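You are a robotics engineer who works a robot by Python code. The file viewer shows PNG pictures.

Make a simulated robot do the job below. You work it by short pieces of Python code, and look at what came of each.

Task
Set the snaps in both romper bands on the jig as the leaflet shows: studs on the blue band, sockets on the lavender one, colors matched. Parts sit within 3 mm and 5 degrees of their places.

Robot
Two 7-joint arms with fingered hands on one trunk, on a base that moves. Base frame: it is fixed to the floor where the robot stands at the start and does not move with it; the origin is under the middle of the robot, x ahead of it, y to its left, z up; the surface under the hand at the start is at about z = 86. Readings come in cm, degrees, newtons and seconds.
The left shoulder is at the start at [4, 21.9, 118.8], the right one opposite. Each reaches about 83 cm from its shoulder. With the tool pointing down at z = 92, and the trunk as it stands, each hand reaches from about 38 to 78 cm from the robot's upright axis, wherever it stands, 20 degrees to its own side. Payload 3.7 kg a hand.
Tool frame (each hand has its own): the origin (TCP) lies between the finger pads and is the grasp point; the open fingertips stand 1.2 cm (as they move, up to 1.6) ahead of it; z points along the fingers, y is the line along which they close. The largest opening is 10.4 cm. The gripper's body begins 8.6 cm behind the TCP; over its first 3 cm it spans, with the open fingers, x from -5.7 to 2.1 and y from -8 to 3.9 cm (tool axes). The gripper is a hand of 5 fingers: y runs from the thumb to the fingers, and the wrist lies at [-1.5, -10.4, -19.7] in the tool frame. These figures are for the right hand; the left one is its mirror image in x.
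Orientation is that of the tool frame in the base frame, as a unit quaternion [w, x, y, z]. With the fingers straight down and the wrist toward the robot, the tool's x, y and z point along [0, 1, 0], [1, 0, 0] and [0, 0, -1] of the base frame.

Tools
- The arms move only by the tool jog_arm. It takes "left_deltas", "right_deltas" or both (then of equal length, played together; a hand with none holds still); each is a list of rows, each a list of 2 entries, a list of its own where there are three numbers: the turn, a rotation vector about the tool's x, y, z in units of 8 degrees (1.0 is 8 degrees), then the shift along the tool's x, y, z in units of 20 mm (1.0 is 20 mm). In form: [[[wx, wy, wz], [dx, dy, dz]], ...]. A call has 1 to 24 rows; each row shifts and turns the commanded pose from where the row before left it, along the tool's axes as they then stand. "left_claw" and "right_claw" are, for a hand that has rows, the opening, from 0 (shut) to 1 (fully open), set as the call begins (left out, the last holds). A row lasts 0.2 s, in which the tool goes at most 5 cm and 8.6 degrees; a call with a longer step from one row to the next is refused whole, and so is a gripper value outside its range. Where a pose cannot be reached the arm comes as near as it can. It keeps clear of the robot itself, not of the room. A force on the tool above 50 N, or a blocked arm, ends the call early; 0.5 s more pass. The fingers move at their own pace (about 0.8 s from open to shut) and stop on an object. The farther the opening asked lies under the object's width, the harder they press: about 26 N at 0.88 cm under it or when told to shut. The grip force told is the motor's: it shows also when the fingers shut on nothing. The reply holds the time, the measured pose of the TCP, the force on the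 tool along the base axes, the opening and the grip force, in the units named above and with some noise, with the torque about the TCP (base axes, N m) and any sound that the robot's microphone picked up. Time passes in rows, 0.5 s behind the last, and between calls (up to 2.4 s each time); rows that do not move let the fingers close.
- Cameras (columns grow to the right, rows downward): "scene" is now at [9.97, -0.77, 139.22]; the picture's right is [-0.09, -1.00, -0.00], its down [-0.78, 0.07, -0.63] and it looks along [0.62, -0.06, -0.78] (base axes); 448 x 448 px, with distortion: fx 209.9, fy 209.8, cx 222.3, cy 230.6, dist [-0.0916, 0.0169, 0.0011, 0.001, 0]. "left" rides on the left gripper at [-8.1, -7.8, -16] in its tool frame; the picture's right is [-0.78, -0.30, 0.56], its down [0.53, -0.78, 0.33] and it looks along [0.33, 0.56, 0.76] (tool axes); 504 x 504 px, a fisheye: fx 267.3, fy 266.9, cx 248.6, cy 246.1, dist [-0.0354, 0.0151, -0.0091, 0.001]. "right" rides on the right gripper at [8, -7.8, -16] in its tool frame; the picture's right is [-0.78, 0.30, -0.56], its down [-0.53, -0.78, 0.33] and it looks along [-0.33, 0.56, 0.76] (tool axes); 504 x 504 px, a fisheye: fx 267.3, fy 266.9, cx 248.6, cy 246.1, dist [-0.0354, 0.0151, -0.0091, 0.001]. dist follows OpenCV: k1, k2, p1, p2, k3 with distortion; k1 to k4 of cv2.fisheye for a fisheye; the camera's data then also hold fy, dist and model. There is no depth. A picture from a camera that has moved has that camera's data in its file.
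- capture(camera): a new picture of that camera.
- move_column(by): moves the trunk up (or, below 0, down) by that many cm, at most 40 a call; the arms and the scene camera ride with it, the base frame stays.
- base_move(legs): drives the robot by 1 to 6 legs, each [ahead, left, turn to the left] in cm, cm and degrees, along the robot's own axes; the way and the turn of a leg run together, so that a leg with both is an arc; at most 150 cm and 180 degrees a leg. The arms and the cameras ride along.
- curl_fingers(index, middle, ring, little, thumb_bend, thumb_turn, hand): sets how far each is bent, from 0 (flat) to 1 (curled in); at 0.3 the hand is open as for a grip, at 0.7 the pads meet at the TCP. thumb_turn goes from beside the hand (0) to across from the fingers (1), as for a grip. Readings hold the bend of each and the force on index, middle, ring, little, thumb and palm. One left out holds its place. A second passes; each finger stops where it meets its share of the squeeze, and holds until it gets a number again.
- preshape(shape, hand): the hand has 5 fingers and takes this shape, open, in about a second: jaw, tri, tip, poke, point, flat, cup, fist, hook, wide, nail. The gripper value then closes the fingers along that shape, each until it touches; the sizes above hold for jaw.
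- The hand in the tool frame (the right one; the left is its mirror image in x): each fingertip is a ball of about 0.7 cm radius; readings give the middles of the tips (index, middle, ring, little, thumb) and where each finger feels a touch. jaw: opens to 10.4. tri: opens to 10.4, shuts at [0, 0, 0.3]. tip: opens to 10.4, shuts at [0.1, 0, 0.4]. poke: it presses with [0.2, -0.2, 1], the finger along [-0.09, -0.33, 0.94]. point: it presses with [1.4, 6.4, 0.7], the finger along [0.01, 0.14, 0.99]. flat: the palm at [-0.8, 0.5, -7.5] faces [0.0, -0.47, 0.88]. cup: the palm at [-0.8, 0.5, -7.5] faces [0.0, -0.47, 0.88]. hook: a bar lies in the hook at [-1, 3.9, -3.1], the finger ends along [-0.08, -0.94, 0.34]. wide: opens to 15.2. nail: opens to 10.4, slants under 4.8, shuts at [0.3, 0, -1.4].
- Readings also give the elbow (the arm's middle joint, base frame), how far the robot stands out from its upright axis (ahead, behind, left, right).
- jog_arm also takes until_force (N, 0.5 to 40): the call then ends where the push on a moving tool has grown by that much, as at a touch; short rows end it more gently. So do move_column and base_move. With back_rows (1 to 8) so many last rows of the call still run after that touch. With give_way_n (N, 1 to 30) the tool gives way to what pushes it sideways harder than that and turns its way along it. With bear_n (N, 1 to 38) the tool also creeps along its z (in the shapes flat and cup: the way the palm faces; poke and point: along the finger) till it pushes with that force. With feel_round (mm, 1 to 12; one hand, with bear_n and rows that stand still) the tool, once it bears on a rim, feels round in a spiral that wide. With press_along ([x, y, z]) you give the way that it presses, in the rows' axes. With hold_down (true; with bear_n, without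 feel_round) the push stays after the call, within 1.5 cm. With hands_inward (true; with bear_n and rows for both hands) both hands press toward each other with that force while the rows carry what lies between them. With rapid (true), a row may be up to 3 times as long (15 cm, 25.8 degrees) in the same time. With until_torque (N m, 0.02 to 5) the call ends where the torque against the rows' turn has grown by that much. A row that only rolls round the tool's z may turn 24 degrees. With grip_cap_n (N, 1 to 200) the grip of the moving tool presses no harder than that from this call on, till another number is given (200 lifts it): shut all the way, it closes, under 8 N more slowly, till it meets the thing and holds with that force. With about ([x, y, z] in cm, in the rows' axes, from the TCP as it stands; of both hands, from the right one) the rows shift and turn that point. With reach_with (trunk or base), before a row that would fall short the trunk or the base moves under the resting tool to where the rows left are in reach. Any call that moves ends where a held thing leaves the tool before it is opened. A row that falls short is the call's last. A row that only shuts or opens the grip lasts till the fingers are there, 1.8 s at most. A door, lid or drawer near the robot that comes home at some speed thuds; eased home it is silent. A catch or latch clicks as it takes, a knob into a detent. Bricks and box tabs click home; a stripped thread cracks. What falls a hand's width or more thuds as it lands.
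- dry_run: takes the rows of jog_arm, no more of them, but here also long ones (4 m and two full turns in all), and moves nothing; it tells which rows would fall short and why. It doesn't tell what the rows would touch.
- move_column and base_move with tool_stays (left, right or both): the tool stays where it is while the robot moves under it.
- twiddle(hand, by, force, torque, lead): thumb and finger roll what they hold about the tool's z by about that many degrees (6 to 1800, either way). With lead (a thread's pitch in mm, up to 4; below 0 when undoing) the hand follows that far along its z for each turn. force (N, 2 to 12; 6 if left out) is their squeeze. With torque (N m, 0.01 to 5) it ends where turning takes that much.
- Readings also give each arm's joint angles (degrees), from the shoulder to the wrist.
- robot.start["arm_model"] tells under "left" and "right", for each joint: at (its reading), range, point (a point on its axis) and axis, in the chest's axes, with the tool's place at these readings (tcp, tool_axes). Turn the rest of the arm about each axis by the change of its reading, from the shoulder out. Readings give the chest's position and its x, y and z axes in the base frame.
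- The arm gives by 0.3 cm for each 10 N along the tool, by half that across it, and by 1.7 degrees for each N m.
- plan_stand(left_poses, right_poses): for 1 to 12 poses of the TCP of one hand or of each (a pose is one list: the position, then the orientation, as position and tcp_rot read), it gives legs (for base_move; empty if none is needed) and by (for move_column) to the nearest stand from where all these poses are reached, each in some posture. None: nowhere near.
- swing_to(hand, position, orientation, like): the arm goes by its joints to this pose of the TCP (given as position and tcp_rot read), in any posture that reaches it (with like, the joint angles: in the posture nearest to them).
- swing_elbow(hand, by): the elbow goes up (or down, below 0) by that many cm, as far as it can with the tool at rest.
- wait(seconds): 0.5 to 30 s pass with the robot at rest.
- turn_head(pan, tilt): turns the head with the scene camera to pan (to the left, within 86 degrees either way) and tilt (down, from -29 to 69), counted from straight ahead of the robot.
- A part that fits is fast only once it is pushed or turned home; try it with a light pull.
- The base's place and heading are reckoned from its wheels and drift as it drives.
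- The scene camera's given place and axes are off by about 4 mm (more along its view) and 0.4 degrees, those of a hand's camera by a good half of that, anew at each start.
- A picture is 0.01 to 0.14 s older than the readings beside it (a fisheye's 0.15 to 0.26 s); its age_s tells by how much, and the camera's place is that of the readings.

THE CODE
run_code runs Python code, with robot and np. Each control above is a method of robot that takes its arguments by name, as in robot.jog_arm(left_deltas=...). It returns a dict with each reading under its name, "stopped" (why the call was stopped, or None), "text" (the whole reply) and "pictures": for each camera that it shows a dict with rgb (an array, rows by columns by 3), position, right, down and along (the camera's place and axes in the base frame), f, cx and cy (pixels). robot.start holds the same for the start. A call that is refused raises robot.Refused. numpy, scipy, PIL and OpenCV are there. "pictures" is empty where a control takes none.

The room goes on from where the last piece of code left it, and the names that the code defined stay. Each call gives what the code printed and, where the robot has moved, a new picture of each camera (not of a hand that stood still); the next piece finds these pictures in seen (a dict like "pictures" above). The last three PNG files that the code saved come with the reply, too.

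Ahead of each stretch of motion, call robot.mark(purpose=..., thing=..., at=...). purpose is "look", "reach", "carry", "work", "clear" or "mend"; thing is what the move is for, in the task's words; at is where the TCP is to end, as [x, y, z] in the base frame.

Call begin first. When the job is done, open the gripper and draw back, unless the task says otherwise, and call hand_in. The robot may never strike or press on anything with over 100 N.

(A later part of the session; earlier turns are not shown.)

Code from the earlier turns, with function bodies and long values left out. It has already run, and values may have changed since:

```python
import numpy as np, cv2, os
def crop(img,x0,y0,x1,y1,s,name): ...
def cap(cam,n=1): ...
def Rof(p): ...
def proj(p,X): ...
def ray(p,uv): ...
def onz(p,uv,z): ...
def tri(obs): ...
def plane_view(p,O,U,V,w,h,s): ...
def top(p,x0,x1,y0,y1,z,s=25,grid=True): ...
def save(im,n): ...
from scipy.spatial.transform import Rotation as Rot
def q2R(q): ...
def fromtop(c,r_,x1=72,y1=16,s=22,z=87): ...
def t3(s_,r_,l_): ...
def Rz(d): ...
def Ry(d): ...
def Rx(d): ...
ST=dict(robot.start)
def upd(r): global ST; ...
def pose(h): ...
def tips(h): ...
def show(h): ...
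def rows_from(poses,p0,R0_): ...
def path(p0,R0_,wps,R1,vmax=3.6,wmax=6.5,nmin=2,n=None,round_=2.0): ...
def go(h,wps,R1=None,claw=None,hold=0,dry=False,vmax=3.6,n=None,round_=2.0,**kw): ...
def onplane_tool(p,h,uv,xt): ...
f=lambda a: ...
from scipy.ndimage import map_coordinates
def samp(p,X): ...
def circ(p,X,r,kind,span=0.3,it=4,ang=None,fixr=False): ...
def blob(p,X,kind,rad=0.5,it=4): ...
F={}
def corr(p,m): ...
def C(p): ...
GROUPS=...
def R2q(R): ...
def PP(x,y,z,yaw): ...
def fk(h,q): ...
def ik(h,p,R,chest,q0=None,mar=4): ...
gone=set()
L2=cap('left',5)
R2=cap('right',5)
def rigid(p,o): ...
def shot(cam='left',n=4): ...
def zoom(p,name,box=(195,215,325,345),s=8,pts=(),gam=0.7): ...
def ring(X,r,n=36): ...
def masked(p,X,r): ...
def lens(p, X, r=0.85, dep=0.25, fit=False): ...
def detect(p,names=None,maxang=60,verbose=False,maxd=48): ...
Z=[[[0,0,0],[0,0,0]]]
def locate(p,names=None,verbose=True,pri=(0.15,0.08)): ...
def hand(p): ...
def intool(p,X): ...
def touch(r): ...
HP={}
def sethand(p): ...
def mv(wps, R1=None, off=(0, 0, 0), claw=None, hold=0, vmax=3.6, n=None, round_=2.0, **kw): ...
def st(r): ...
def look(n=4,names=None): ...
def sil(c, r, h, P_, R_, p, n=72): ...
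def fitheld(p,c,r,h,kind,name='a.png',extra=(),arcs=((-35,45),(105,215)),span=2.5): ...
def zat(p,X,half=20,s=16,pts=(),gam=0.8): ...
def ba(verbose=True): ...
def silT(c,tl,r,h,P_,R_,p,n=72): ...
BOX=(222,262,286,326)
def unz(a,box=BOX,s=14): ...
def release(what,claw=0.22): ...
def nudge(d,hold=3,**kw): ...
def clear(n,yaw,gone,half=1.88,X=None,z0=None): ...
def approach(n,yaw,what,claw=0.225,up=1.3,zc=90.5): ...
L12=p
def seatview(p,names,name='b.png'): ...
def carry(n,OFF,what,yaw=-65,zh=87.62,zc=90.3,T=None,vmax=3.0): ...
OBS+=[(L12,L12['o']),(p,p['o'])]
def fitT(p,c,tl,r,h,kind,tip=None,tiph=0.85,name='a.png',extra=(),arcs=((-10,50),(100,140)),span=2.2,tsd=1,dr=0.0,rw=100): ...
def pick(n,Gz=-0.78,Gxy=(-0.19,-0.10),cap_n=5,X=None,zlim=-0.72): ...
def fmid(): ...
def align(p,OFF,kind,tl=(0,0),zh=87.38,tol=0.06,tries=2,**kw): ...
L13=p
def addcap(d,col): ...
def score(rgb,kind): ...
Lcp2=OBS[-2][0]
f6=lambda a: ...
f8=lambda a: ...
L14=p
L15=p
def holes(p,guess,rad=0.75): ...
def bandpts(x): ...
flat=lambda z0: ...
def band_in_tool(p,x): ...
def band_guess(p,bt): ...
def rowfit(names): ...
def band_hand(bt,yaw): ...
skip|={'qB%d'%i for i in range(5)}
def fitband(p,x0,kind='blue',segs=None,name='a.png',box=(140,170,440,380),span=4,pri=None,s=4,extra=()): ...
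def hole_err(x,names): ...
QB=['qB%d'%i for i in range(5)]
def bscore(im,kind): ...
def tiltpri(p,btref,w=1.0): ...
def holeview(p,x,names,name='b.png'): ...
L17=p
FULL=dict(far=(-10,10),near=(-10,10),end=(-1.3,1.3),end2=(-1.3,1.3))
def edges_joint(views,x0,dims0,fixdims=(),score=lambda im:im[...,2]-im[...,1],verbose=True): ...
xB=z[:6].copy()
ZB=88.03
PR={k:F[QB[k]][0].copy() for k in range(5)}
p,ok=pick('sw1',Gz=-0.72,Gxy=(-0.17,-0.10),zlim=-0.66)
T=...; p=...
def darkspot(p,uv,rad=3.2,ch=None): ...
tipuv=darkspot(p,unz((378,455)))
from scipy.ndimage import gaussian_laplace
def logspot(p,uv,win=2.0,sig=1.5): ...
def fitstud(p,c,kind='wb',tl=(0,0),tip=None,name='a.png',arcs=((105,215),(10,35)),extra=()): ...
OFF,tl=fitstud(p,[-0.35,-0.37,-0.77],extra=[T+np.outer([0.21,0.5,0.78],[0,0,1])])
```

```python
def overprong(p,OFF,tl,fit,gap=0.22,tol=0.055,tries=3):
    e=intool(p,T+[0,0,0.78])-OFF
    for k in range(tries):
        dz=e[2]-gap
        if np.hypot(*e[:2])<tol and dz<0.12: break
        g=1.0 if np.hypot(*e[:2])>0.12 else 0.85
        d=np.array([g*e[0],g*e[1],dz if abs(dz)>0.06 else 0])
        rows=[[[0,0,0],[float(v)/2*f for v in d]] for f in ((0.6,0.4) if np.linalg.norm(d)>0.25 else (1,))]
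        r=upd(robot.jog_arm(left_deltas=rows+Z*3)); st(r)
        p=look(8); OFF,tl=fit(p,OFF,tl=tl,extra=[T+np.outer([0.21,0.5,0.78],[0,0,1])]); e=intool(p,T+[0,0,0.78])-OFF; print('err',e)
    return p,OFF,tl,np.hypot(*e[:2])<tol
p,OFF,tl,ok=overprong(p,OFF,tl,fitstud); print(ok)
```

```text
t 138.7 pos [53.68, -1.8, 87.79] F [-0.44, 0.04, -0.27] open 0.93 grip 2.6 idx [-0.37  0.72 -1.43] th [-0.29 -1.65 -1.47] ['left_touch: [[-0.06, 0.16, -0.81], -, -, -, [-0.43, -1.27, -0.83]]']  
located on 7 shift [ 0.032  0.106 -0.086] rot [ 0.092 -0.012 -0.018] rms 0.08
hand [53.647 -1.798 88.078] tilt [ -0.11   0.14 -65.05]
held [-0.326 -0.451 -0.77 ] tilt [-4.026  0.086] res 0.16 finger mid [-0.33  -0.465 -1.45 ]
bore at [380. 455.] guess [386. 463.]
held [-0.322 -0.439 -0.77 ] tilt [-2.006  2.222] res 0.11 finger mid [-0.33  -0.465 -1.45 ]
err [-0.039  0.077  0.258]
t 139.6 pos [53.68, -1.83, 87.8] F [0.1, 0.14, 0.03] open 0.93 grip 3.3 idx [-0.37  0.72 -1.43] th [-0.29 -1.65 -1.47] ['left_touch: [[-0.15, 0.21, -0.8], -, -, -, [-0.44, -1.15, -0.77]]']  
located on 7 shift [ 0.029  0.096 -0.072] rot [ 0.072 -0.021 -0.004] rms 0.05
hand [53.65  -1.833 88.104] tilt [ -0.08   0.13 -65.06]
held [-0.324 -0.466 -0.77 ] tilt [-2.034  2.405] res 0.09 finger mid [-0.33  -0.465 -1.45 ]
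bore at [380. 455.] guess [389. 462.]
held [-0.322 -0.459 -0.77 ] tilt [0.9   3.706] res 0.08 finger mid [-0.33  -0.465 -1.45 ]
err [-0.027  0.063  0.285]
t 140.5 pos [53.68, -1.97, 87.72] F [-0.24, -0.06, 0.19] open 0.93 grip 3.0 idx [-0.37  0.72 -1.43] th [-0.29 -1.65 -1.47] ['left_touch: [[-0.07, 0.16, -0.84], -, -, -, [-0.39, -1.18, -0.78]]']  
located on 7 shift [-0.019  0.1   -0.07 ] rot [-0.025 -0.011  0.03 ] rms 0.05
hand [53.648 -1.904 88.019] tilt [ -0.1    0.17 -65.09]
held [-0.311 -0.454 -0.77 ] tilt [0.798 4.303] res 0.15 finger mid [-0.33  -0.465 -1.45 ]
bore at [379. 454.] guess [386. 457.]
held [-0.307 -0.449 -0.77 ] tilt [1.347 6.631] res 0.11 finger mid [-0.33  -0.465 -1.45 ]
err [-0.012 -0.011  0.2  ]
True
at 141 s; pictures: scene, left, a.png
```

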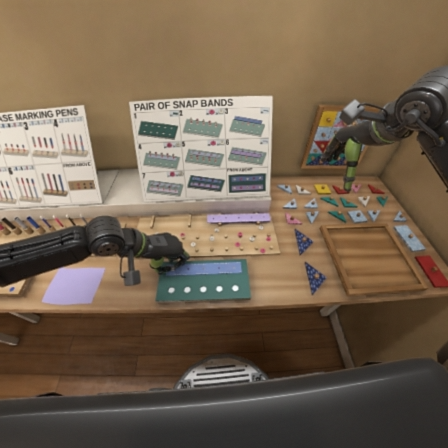

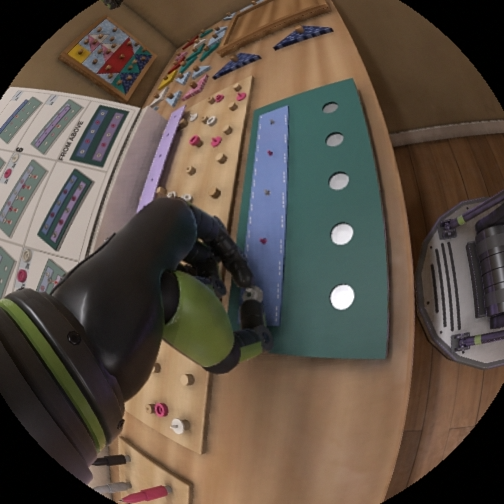

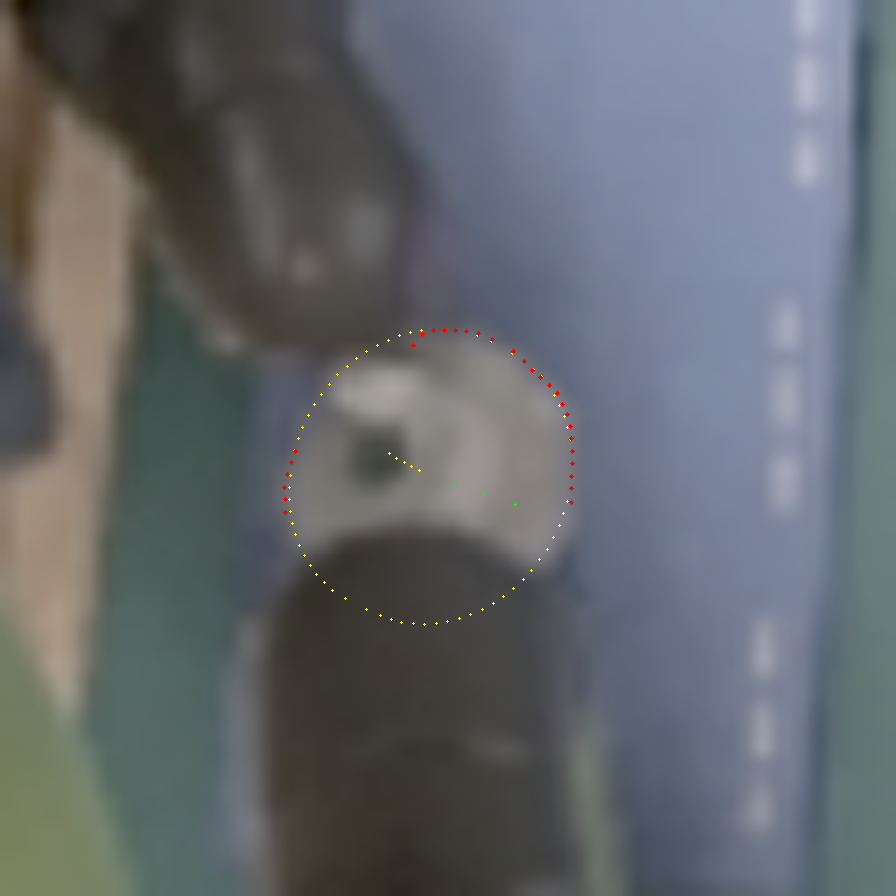

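```python
robot.mark(purpose='work',thing='white stud',at=[53.65,-1.9,87.1])
r=upd(robot.jog_arm(left_deltas=[[[0,0,0],[0,0,0.07]]]*4+Z*2,until_force=2)); st(r); print([l for l in r['text'].split('\n') if not l.startswith(('left_','right_','t:','trunk','robot x','stands','chest','head'))])
p=look(8); O2,tl2=fitstud(p,OFF,extra=[T+np.outer([0.21,0.5,0.78],[0,0,1])]); print('err',intool(p,T+[0,0,0.21])-O2)
```

```text
t 142.4 pos [53.55, -2.02, 87.23] F [0.31, 0.12, 0.51] open 0.56 grip 3.0 idx [-0.36  0.5  -1.42] th [-0.29 -1.36 -1.56] ['left_touch: [[-0.25, 0.09, -0.8], -, -, -, [-0.04, -1.01, -0.97]]', 'heard: snap'] STOP stopped in row 6 (left hand): the force on the tool changed by as much as was asked; the commanded pose now lies on the row's line, as far along as the tool got
["left joints allow a turn about the tool's z of: [190.0, -140.0]", 'heard: snap', "stopped in row 6 (left hand): the force on the tool changed by as much as was asked; the commanded pose now lies on the row's line, as far along as the tool got"]
located on 6 shift [-0.086 -0.013  0.024] rot [0.043 0.074 0.026] rms 0.08
hand [53.644 -1.987 87.567] tilt [ -0.06  -0.03 -65.05]
held [-0.49  -0.584 -0.77 ] tilt [-0.169  0.243] res 0.14 finger mid [-0.325 -0.43  -1.49 ]
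bore at [422. 468.] guess [420. 467.]
held [-0.467 -0.561 -0.77 ] tilt [-4.828  5.367] res 0.1 finger mid [-0.325 -0.43  -1.49 ]
err [0.19  0.029 0.316]
at 143 s; pictures: scene, left, a.png
```

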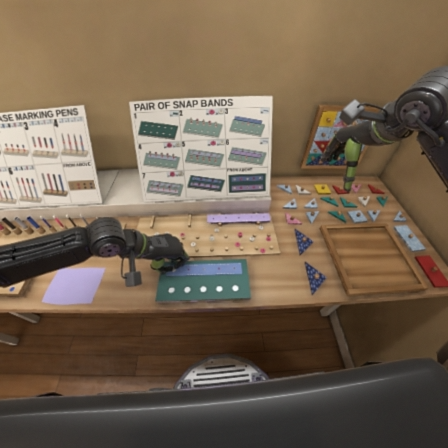

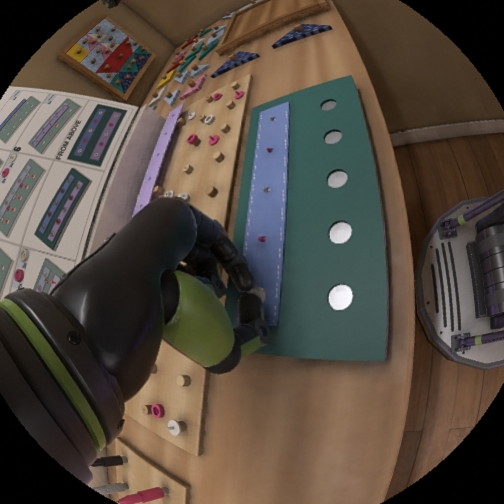

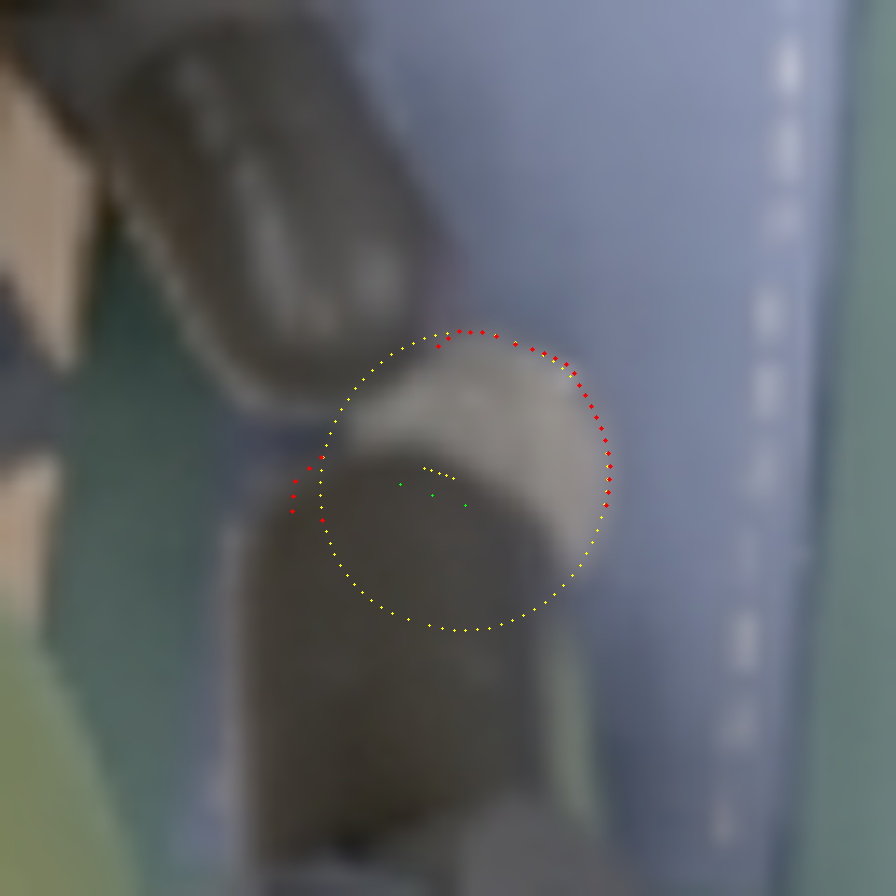

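```python
def release2(what,claw=0.21,r_=0.715):
    robot.mark(purpose='clear',thing=what,at=[float(x) for x in HP['p']+[0,0,2.5]])
    r=upd(robot.jog_arm(left_deltas=Z*2,left_claw=claw)); st(r)
    p=look(8); zoom(p,'a.png',box=BOX,s=14,pts=[ring(np.r_[T[:2],ZB+0.1],r_),ring(np.r_[T[:2],ZB+0.51],0.17,12)],gam=0.55); return p
p=release2('white stud')
```

```text
t 144.6 pos [53.56, -1.97, 87.28] F [0.35, -0.18, 1.92] open 2.29 grip 4.8 idx [-0.44  1.51 -1.51] th [-0.23 -2.11 -1.51] []  
located on 6 shift [-0.01  -0.001  0.147] rot [0.029 0.03  0.013] rms 0.05
hand [53.631 -2.002 87.531] tilt [ -0.12   0.14 -65.08]
at 145 s; pictures: scene, left, a.png
```

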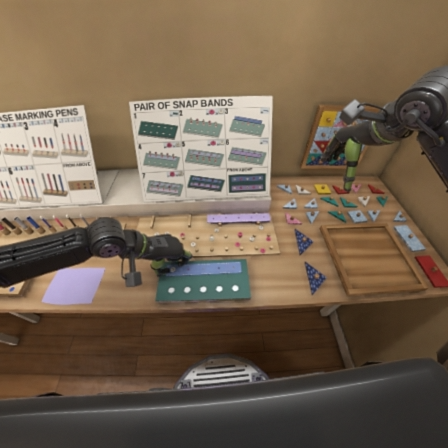

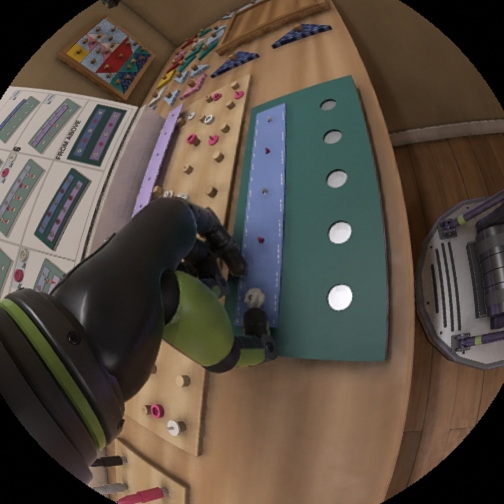

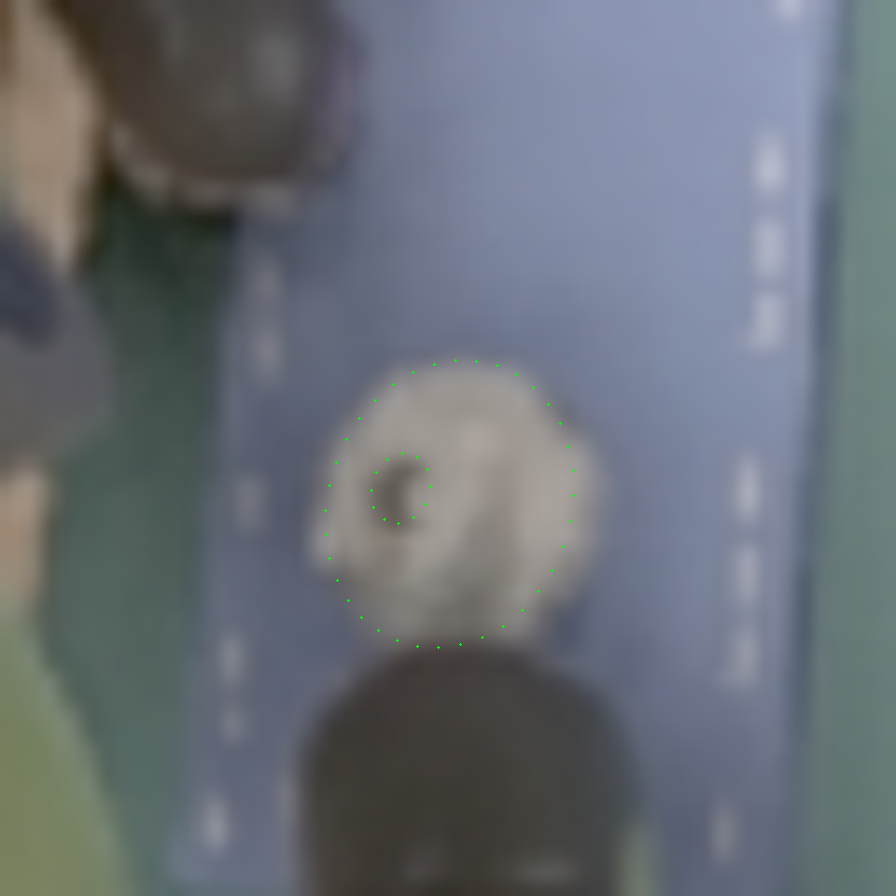

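```python
print([(y,round(float(clear('sp1',y,gone)),2)) for y in range(-126,-104,2)])
for n in('sw2','sp1','sp2'): F[n][0][2]=87.19
skip|={'sp2'}
F['sp2'][0][:2]=[61.80,-30.30]; F['sp1'][0][:2]=[65.895,-3.572]
p=approach('sp1',-116,'pink stud',up=1.6,claw=0.215); L20=p
zoom(p,'a.png',box=(215,215,325,385),s=6,pts=[ring(F['sp1'][0],0.72)])
def prongview(p,ks,names=QB,zb=None,name='b.png',half=13,s=14):
    save(np.hstack([zat(p,F[names[k]][0]+[0,0,0.4],half,s,pts=[F[names[k]][0]+np.outer([0.21,0.5,0.78],[0,0,1]),ring(F[names[k]][0]+[0,0,0.31],0.715)],gam=0.8) for k in ks]),name)
prongview(p,[0,1,2])
```

```text
[(-126, -0.04), (-124, -0.0), (-122, 0.04), (-120, 0.08), (-118, 0.11), (-116, 0.15), (-114, 0.19), (-112, 0.21), (-110, 0.13), (-108, 0.07), (-106, 0.03)]
t 147.6 pos [66.04, -3.78, 87.55] F [-0.6, 0.1, -0.52] open 2.3 grip 0.1 idx [-0.19  1.97 -1.38] th [-0.17 -1.95 -1.52] []  
located on 7 shift [-0.022 -0.083  0.061] rot [ 0.001 -0.061  0.008] rms 0.81
hand [66.055 -3.628 87.897] tilt [   0.1    -0.48 -116.13]
part in tool [-0.173  0.018  0.706]
at 148 s; pictures: scene, left, a.png, b.png
```

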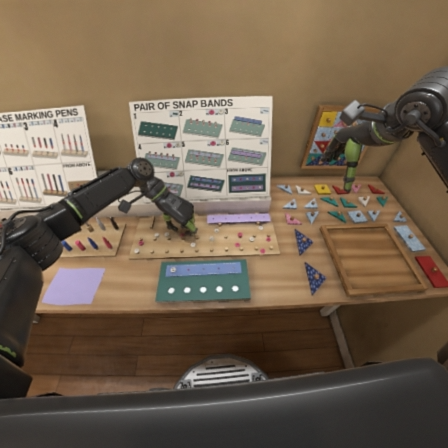

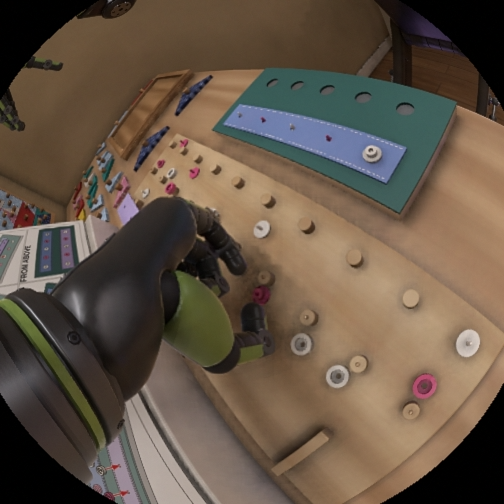

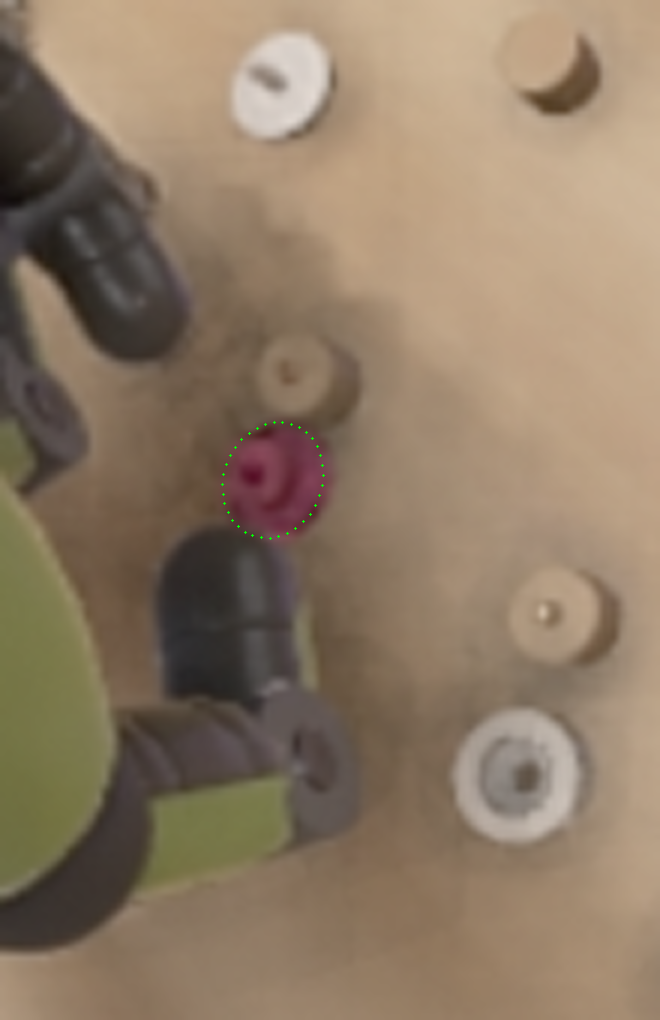

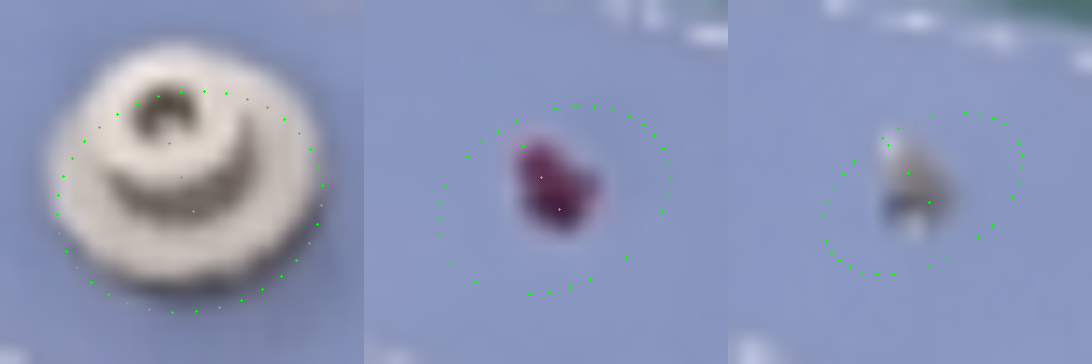

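```python
print({n:tuple(np.round(proj(C(p),F[n][0])[0]-p['o'][n],2).tolist()) for n in p['o']})
z=edges_joint([(L20,FULL)],xB[:6],[3.445,20.69,0.03],fixdims=(0,1,2))
print(xB)
h=logspot(L20,proj(C(L20),F['qB0'][0]+[0,0,1.0])[0],win=2,sig=1.8); print(h)
for zz in(88.54,88.7,88.83): print(zz,onz(C(L20),h,zz)[0],F['qB0'][0])
S3=cap('scene',10); crop(S3['rgb'],150,250,260,305,10,'b.png')
save(zat(L20,F['qB0'][0]+[0,0,0.4],40,12,pts=[ring(np.r_[F['qB0'][0][:2],ZB],0.715)]),'a.png')
```

```text
{'F0': (0.04, 0.02), 'cw1': (-0.16, -0.03), 'cw3': (2.91, -0.27), 'cp3': (-0.01, 0.02), 'kp1': (0.1, -0.69), 'kw1': (-0.01, 0.09), 'kw2': (-0.03, 0.12)}
[52.741 -9.946 88.083  0.008 -0.198 -1.972  3.445 20.69   0.03 ] sd [0.035 0.041 0.06  0.192 0.44  0.117 0.003 0.003 0.003] res 0.06
[ 52.767 -10.031  88.031   0.012   1.075  -2.398]
[370.302 149.409]
88.54 [52.953 -1.765 88.54 ] [53.168 -1.621 87.811]
88.7 [53.054 -1.673 88.7  ] [53.168 -1.621 87.811]
88.83 [53.135 -1.598 88.83 ] [53.168 -1.621 87.811]
at 148 s; pictures: b.png, a.png
```

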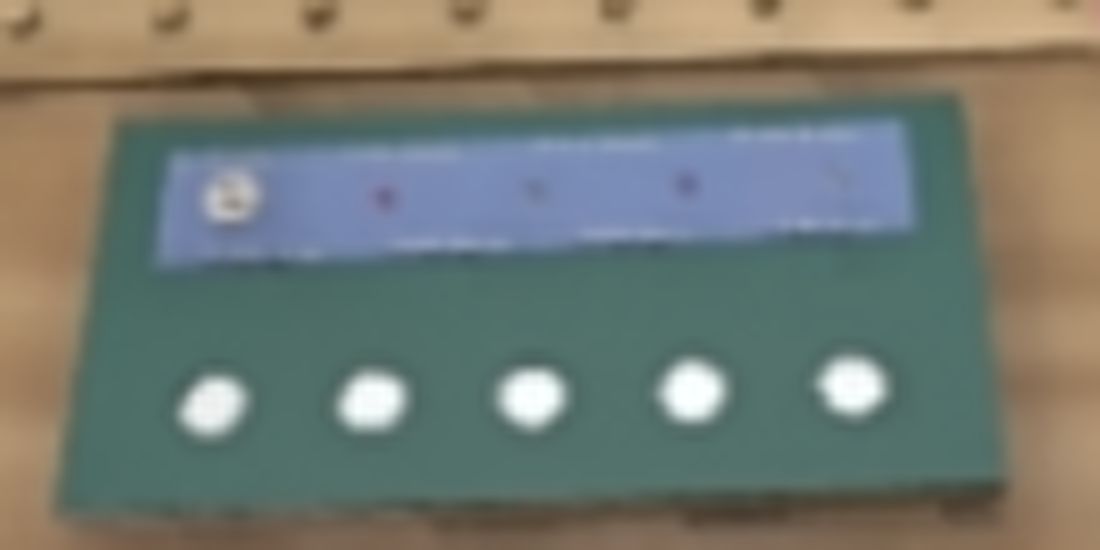

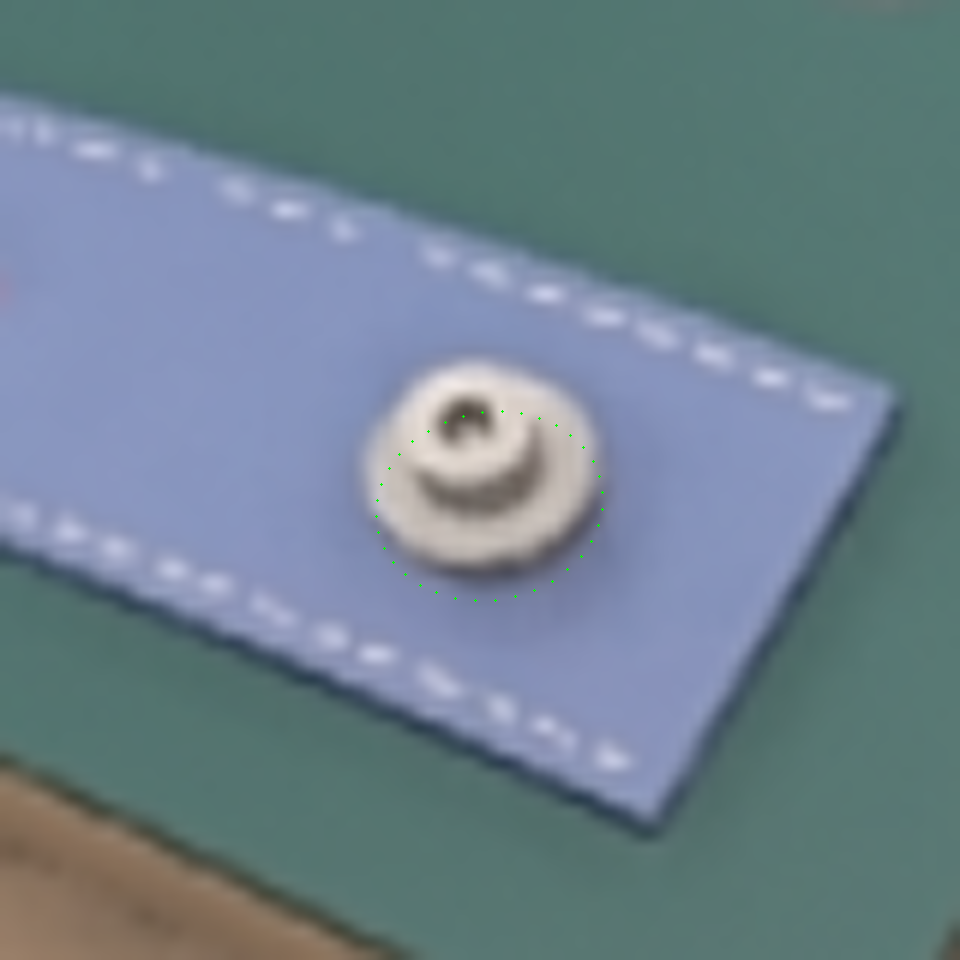

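```python
Y_,rf,e_=circ(C(p),F['cw3'][0],0.77,'white',span=0.45,it=6); print(Y_-F['cw3'][0],rf,e_)
F['cw3old']=F.pop('cw3'); gone.add('cw3old')
for _,o in OBS:
    if 'cw3' in o: o['cw3old']=o.pop('cw3')
GROUPS[1].append('cw3old'); F['cw3']=[Y_,'white',0.77]
p['o']=locate(p); sethand(p); OBS.append((p,p['o']))
p,ok=pick('sp1',Gz=-0.72,Gxy=(-0.22,-0.08),zlim=-0.66)
if ok:
    T=PR[1]; OFF=np.array([-0.25,fmid()[1]+0.03,-0.76])
    p=carry('B1',OFF,'pink stud',zh=88.6,zc=90.6,T=T); L21=p
    fitp=lambda p,c,tl=None,**k: fitstud(p,c,kind='pink',**k)
    fitw=lambda p,c,tl=None,**k: fitstud(p,c,kind='wb',**k)
    OFF,tl=fitp(p,[-0.28,fmid()[1]-0.03,-0.77],extra=[T+np.outer([0.21,0.5,0.78],[0,0,1])]); print(intool(p,T+[0,0,0.78])-OFF)
    save(zat(p,F['qB0'][0]+[0,0,0.4],24,14,pts=[ring(np.r_[F['qB0'][0][:2],ZB+0.1],0.715)]),'b.png')
```

```text
[ 0.145 -0.233  0.   ] 0.7481192629958542 0.00523157427844422
located on 7 shift [-0.018 -0.082  0.058] rot [ 0.002 -0.06  -0.001] rms 0.2
t 148.9 pos [66.12, -3.84, 86.24] F [-0.7, 0.2, -1.0] open 2.3 grip 0.0 idx [-0.19  1.97 -1.38] th [-0.17 -1.95 -1.52] []  
t 149.8 pos [66.08, -3.88, 86.08] F [-0.35, 0.09, 1.68] open 2.29 grip 0.1 idx [-0.26  1.74 -1.43] th [-0.17 -1.95 -1.52] ['left_touch: [[-0.53, 1.37, -0.7], -, -, -, [-0.22, -1.95, -0.7]]']  
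located on 4 shift [-0.005  0.026  0.052] rot [0.014 0.008 0.049] rms 0.24
hand [66.063 -3.786 86.368] tilt [   0.07   -0.54 -116.01]
before closing [-0.239 -0.116 -0.824]
t 151.3 pos [66.17, -3.99, 86.22] F [-0.21, -1.95, 3.39] open 0.83 grip 5.2 idx [-0.45  0.74 -1.32] th [-0.25 -1.6  -1.58] ['left_touch: [[-0.51, 0.64, -0.91], -, -, -, [-0.23, -1.07, -0.82]]']  
located on 5 shift [-0.02  -0.019  0.011] rot [0.063 0.008 0.087] rms 0.22
hand [66.089 -3.975 86.483] tilt [   0.     -0.62 -115.99]
part was at [-0.345 -0.274 -0.711]
t 154.9 pos [53.42, -5.96, 88.02] F [0.23, -0.48, -0.43] open 0.58 grip 2.9 idx [-0.45  0.74 -1.32] th [-0.24 -1.44 -1.38] ['left_touch: [[-0.07, 0.39, -0.64], -, -, -, [-0.15, -0.97, -0.72]]']  
located on 7 shift [-0.101  0.021  0.012] rot [-0.01   0.12   0.116] rms 0.06
hand [53.376 -5.916 88.325] tilt [  0.26   0.56 -65.18]
target in tool [-0.369 -0.291  0.505]
held [-0.505 -0.463 -0.77 ] tilt [0.026 0.034] res 0.11 finger mid [-0.345 -0.35  -1.35 ]
bore at [418. 425.] guess [415. 443.]
held [-0.501 -0.45  -0.77 ] tilt [7.939 5.008] res 0.11 finger mid [-0.345 -0.35  -1.35 ]
[0.131 0.151 0.495]
at 155 s; pictures: scene, left, c.png, a.png, b.png
```

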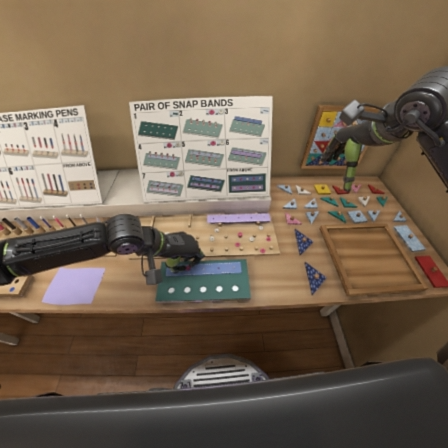

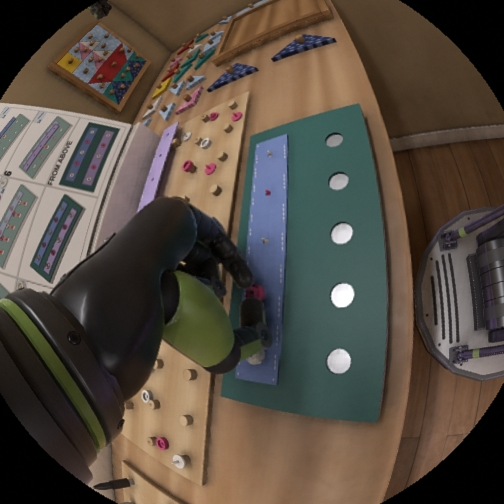

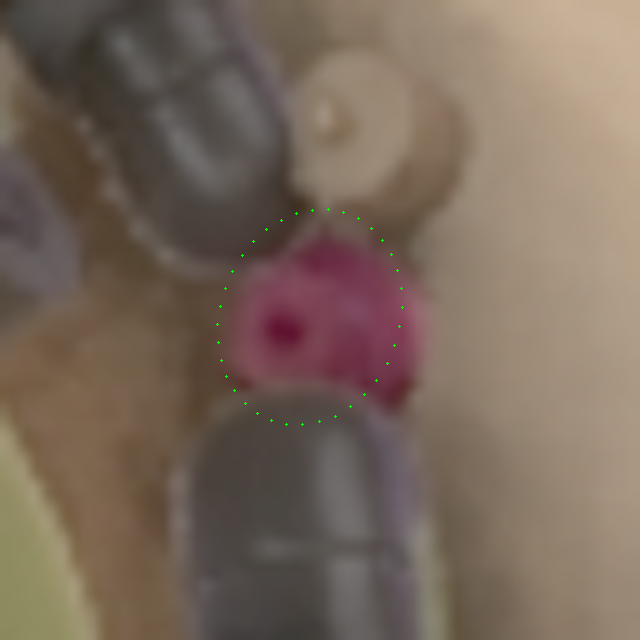

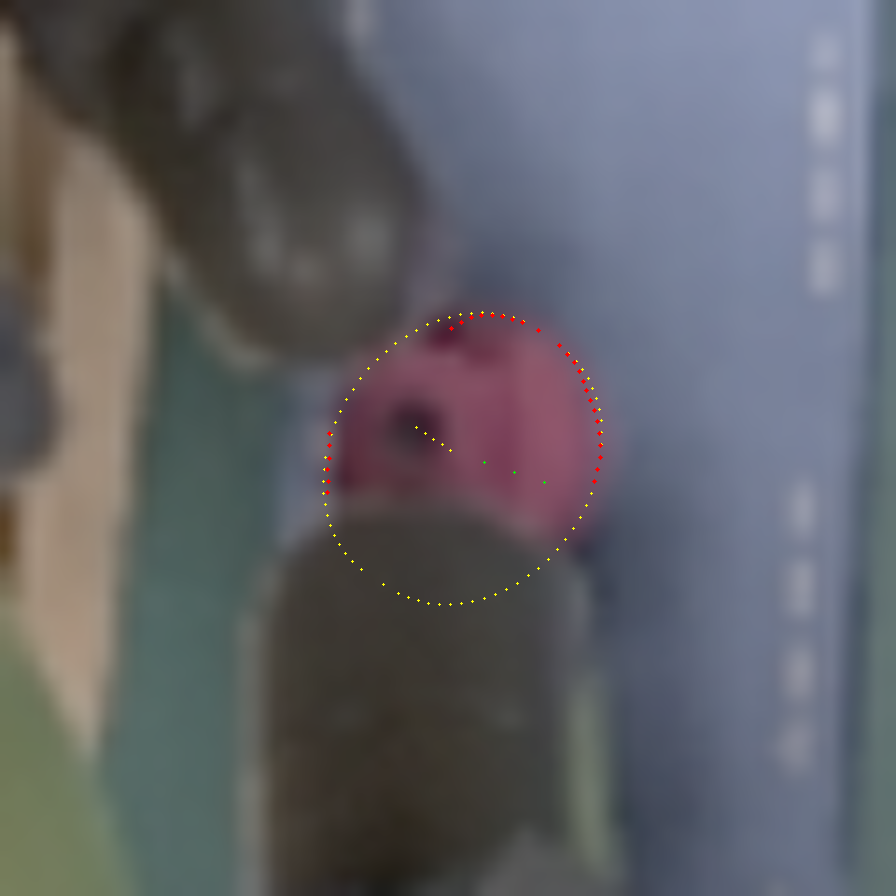

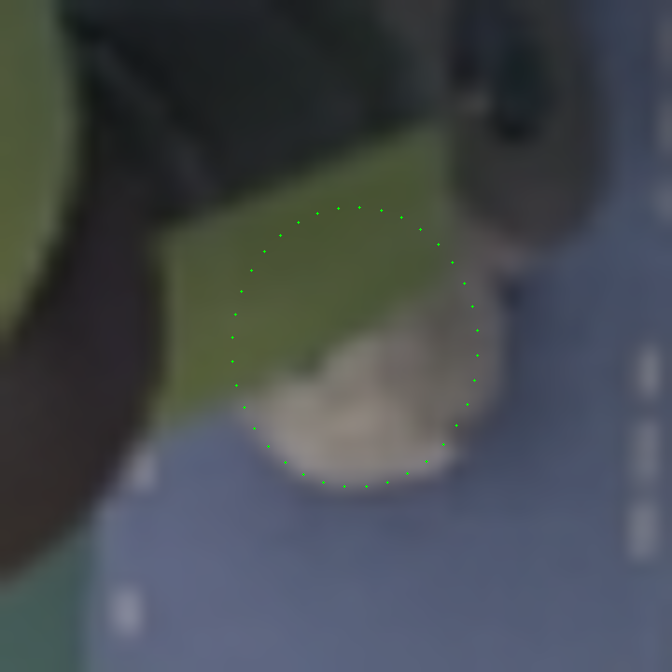

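```python
OFF,tl=fitp(p,[-0.44,-0.39,-0.66],name=None); print(intool(p,T+[0,0,0.78])-OFF)
p,OFF,tl,ok=overprong(p,OFF,tl,fitp,tol=0.06); print(ok)
```

```text
held [-0.455 -0.407 -0.66 ] tilt [-0.012  0.116] res 0.12 finger mid [-0.345 -0.35  -1.35 ]
bore at [417. 425.] guess [416. 442.]
held [-0.449 -0.393 -0.66 ] tilt [6.994 4.954] res 0.1 finger mid [-0.345 -0.35  -1.35 ]
[0.079 0.095 0.385]
t 155.8 pos [53.48, -5.92, 87.88] F [0.19, 0.03, -0.17] open 0.58 grip 2.5 idx [-0.45  0.74 -1.32] th [-0.24 -1.44 -1.38] ['left_touch: [[-0.08, 0.3, -0.68], -, -, -, [-0.26, -0.98, -0.7]]']  
located on 7 shift [-0.037 -0.053 -0.019] rot [0.065 0.041 0.047] rms 0.05
hand [53.494 -5.879 88.237] tilt [  0.25   0.61 -65.21]
held [-0.469 -0.429 -0.66 ] tilt [-0.128  0.359] res 0.14 finger mid [-0.345 -0.35  -1.35 ]
bore at [415. 430.] guess [419. 445.]
held [-0.46  -0.407 -0.66 ] tilt [4.237 4.969] res 0.09 finger mid [-0.345 -0.35  -1.35 ]
err [-0.033  0.091  0.298]
t 156.7 pos [53.5, -5.94, 87.87] F [-0.01, 0.02, 0.3] open 0.58 grip 2.7 idx [-0.45  0.74 -1.32] th [-0.24 -1.44 -1.38] ['left_touch: [[-0.12, 0.32, -0.7], -, -, -, [-0.14, -1.01, -0.69]]']  
located on 7 shift [ 0.038  0.137 -0.041] rot [ 0.034 -0.011  0.013] rms 0.05
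hand [53.476 -6.    88.151] tilt [  0.26   0.64 -65.24]
held [-0.464 -0.416 -0.66 ] tilt [-0.084  0.216] res 0.09 finger mid [-0.345 -0.35  -1.35 ]
bore at [419. 432.] guess [417. 443.]
held [-0.458 -0.401 -0.66 ] tilt [2.949 4.098] res 0.09 finger mid [-0.345 -0.35  -1.35 ]
err [ 0.032 -0.017  0.213]
True
at 157 s; pictures: scene, a.png
```

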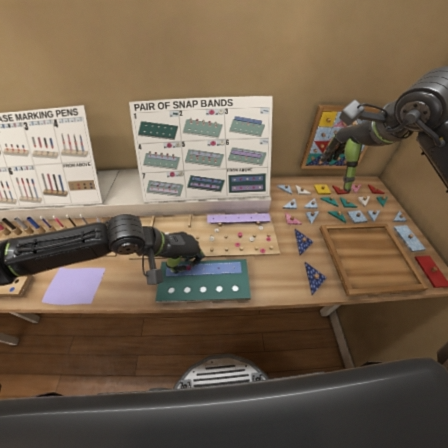

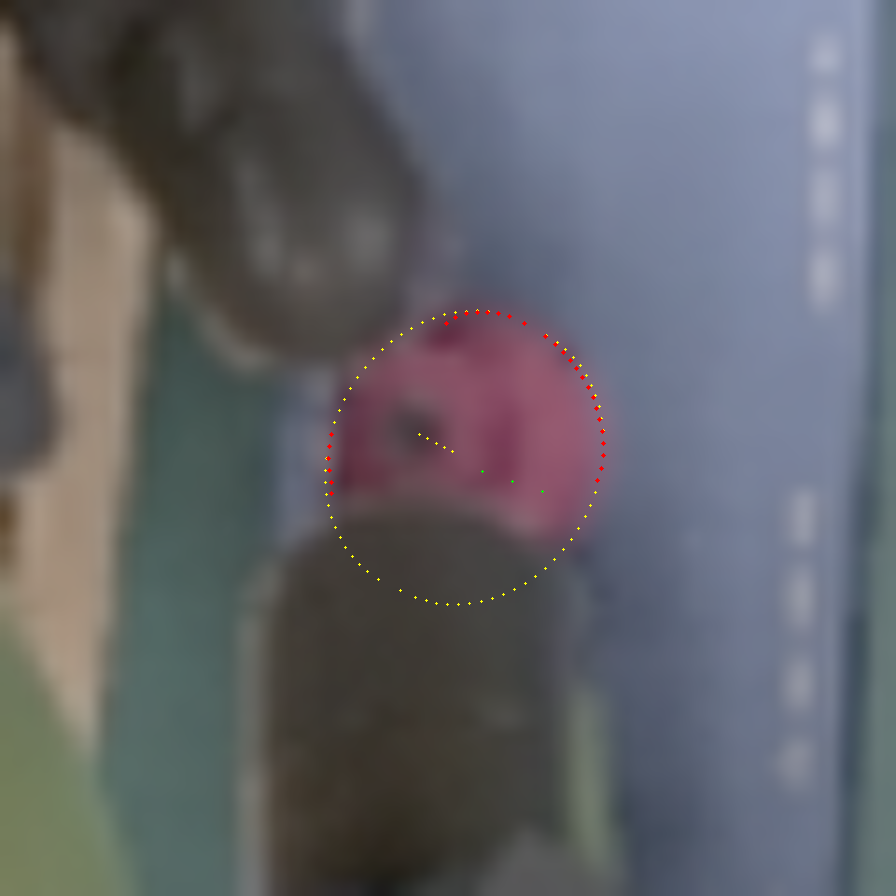

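```python
def insert(what,d=0.6,uf=2):
    robot.mark(purpose='work',thing=what,at=[float(v) for v in np.array(ST['left_position'])-[0,0,d]])
    r=upd(robot.jog_arm(left_deltas=[[[0,0,0],[0,0,d/8]]]*4+Z*2,until_force=uf)); st(r)
    return 'snap' in r['text'].split('heard:')[-1] and 'heard:' in r['text']
sn=insert('pink stud',0.6); print(sn)
if sn: p=release2('pink stud')
else:
    p=look(8); O2,tl2=fitp(p,OFF,extra=[T+np.outer([0.21,0.5,0.78],[0,0,1])]); print('err',intool(p,T+[0,0,0.31])-O2)
```

```text
t 158.3 pos [53.62, -5.85, 87.44] F [2.0, 0.1, 0.9] open 0.44 grip 2.8 idx [-0.41  0.62 -1.4 ] th [-0.17 -1.38 -1.45] ['left_touch: [[-0.36, 0.12, -0.69], -, -, -, [-0.46, -0.92, -1.0]]', 'heard: snap'] STOP stopped in row 5 (left hand): the force on the tool changed by as much as was asked; the commanded pose now lies on the row's line, as far along as the tool got
True
t 159.8 pos [53.59, -5.99, 87.43] F [0.2, 0.23, 0.62] open 2.31 grip 0.0 idx [-0.31  1.89 -1.29] th [-0.15 -1.89 -1.53] []  
located on 7 shift [0.001 0.075 0.007] rot [-0.087  0.04   0.001] rms 0.08
hand [53.457 -6.001 87.629] tilt [  0.29   0.58 -65.23]
at 160 s; pictures: scene, left, a.png
```

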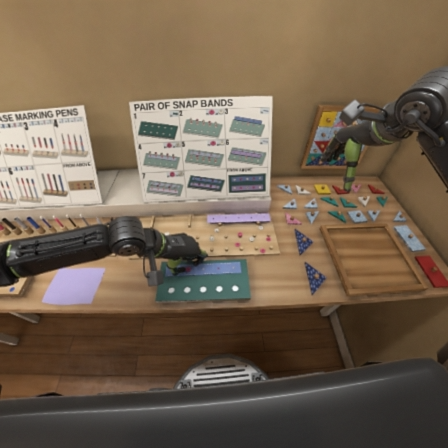

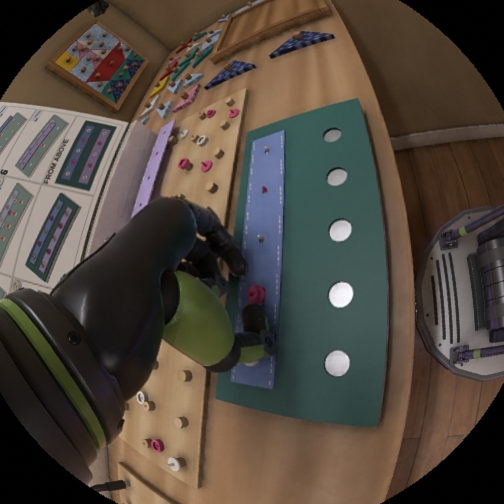

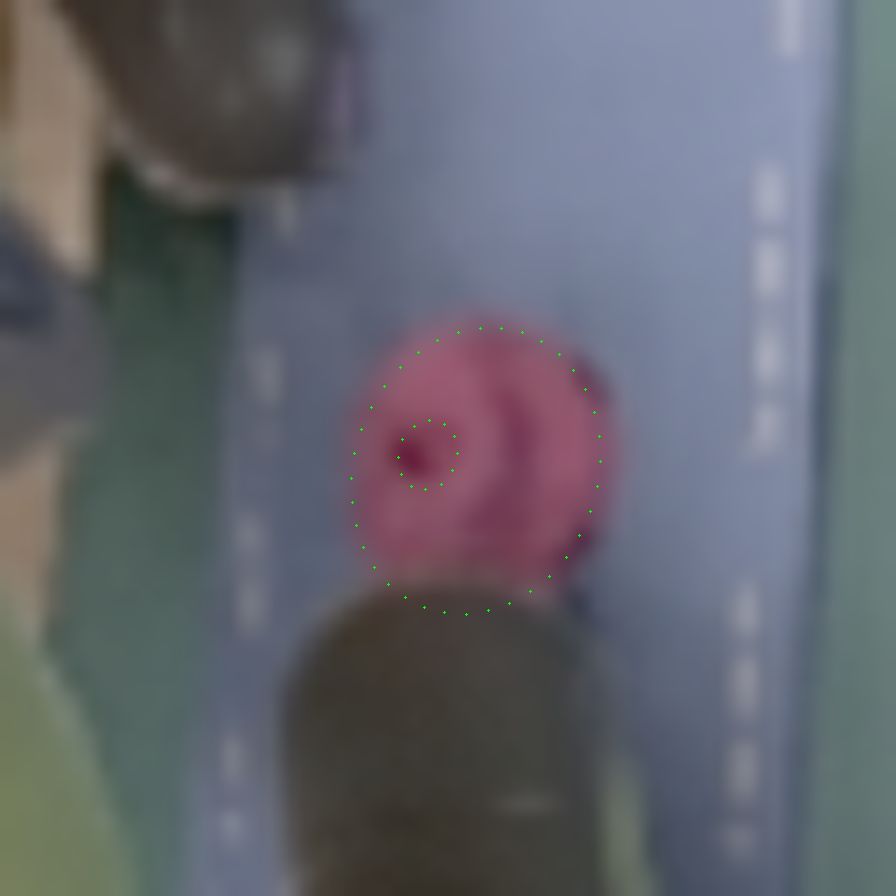

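```python
F['sw2'][0][:2]=[66.77,-14.52]
p=approach('sw2',-108,'white stud',up=1.6,claw=0.215); L22=p
print({n:tuple(np.round(proj(C(p),F[n][0])[0]-p['o'][n],2).tolist()) for n in p['o']})
zoom(p,'a.png',box=(215,215,325,385),s=6,pts=[ring(F['sw2'][0],0.72)])
prongview(p,[1,2,3,4])
```

```text
t 162.4 pos [66.97, -14.65, 87.7] F [0.03, -0.12, -0.33] open 2.24 grip 0.1 idx [-0.31  1.89 -1.29] th [-0.15 -1.89 -1.53] []  
located on 6 shift [-0.053 -0.015  0.001] rot [ 0.016 -0.098  0.134] rms 0.1
hand [ 66.892 -14.513  87.949] tilt [   0.02   -0.16 -108.16]
part in tool [-0.116  0.044  0.759]
{'F2': (-0.07, 0.11), 'F3': (0.07, 0.05), 'cp3': (0.04, 0.04), 'cp4': (-0.13, -0.15), 'kw2': (0.01, 0.09), 'cw3': (0.01, -0.19)}
at 162 s; pictures: scene, left, a.png, b.png
```

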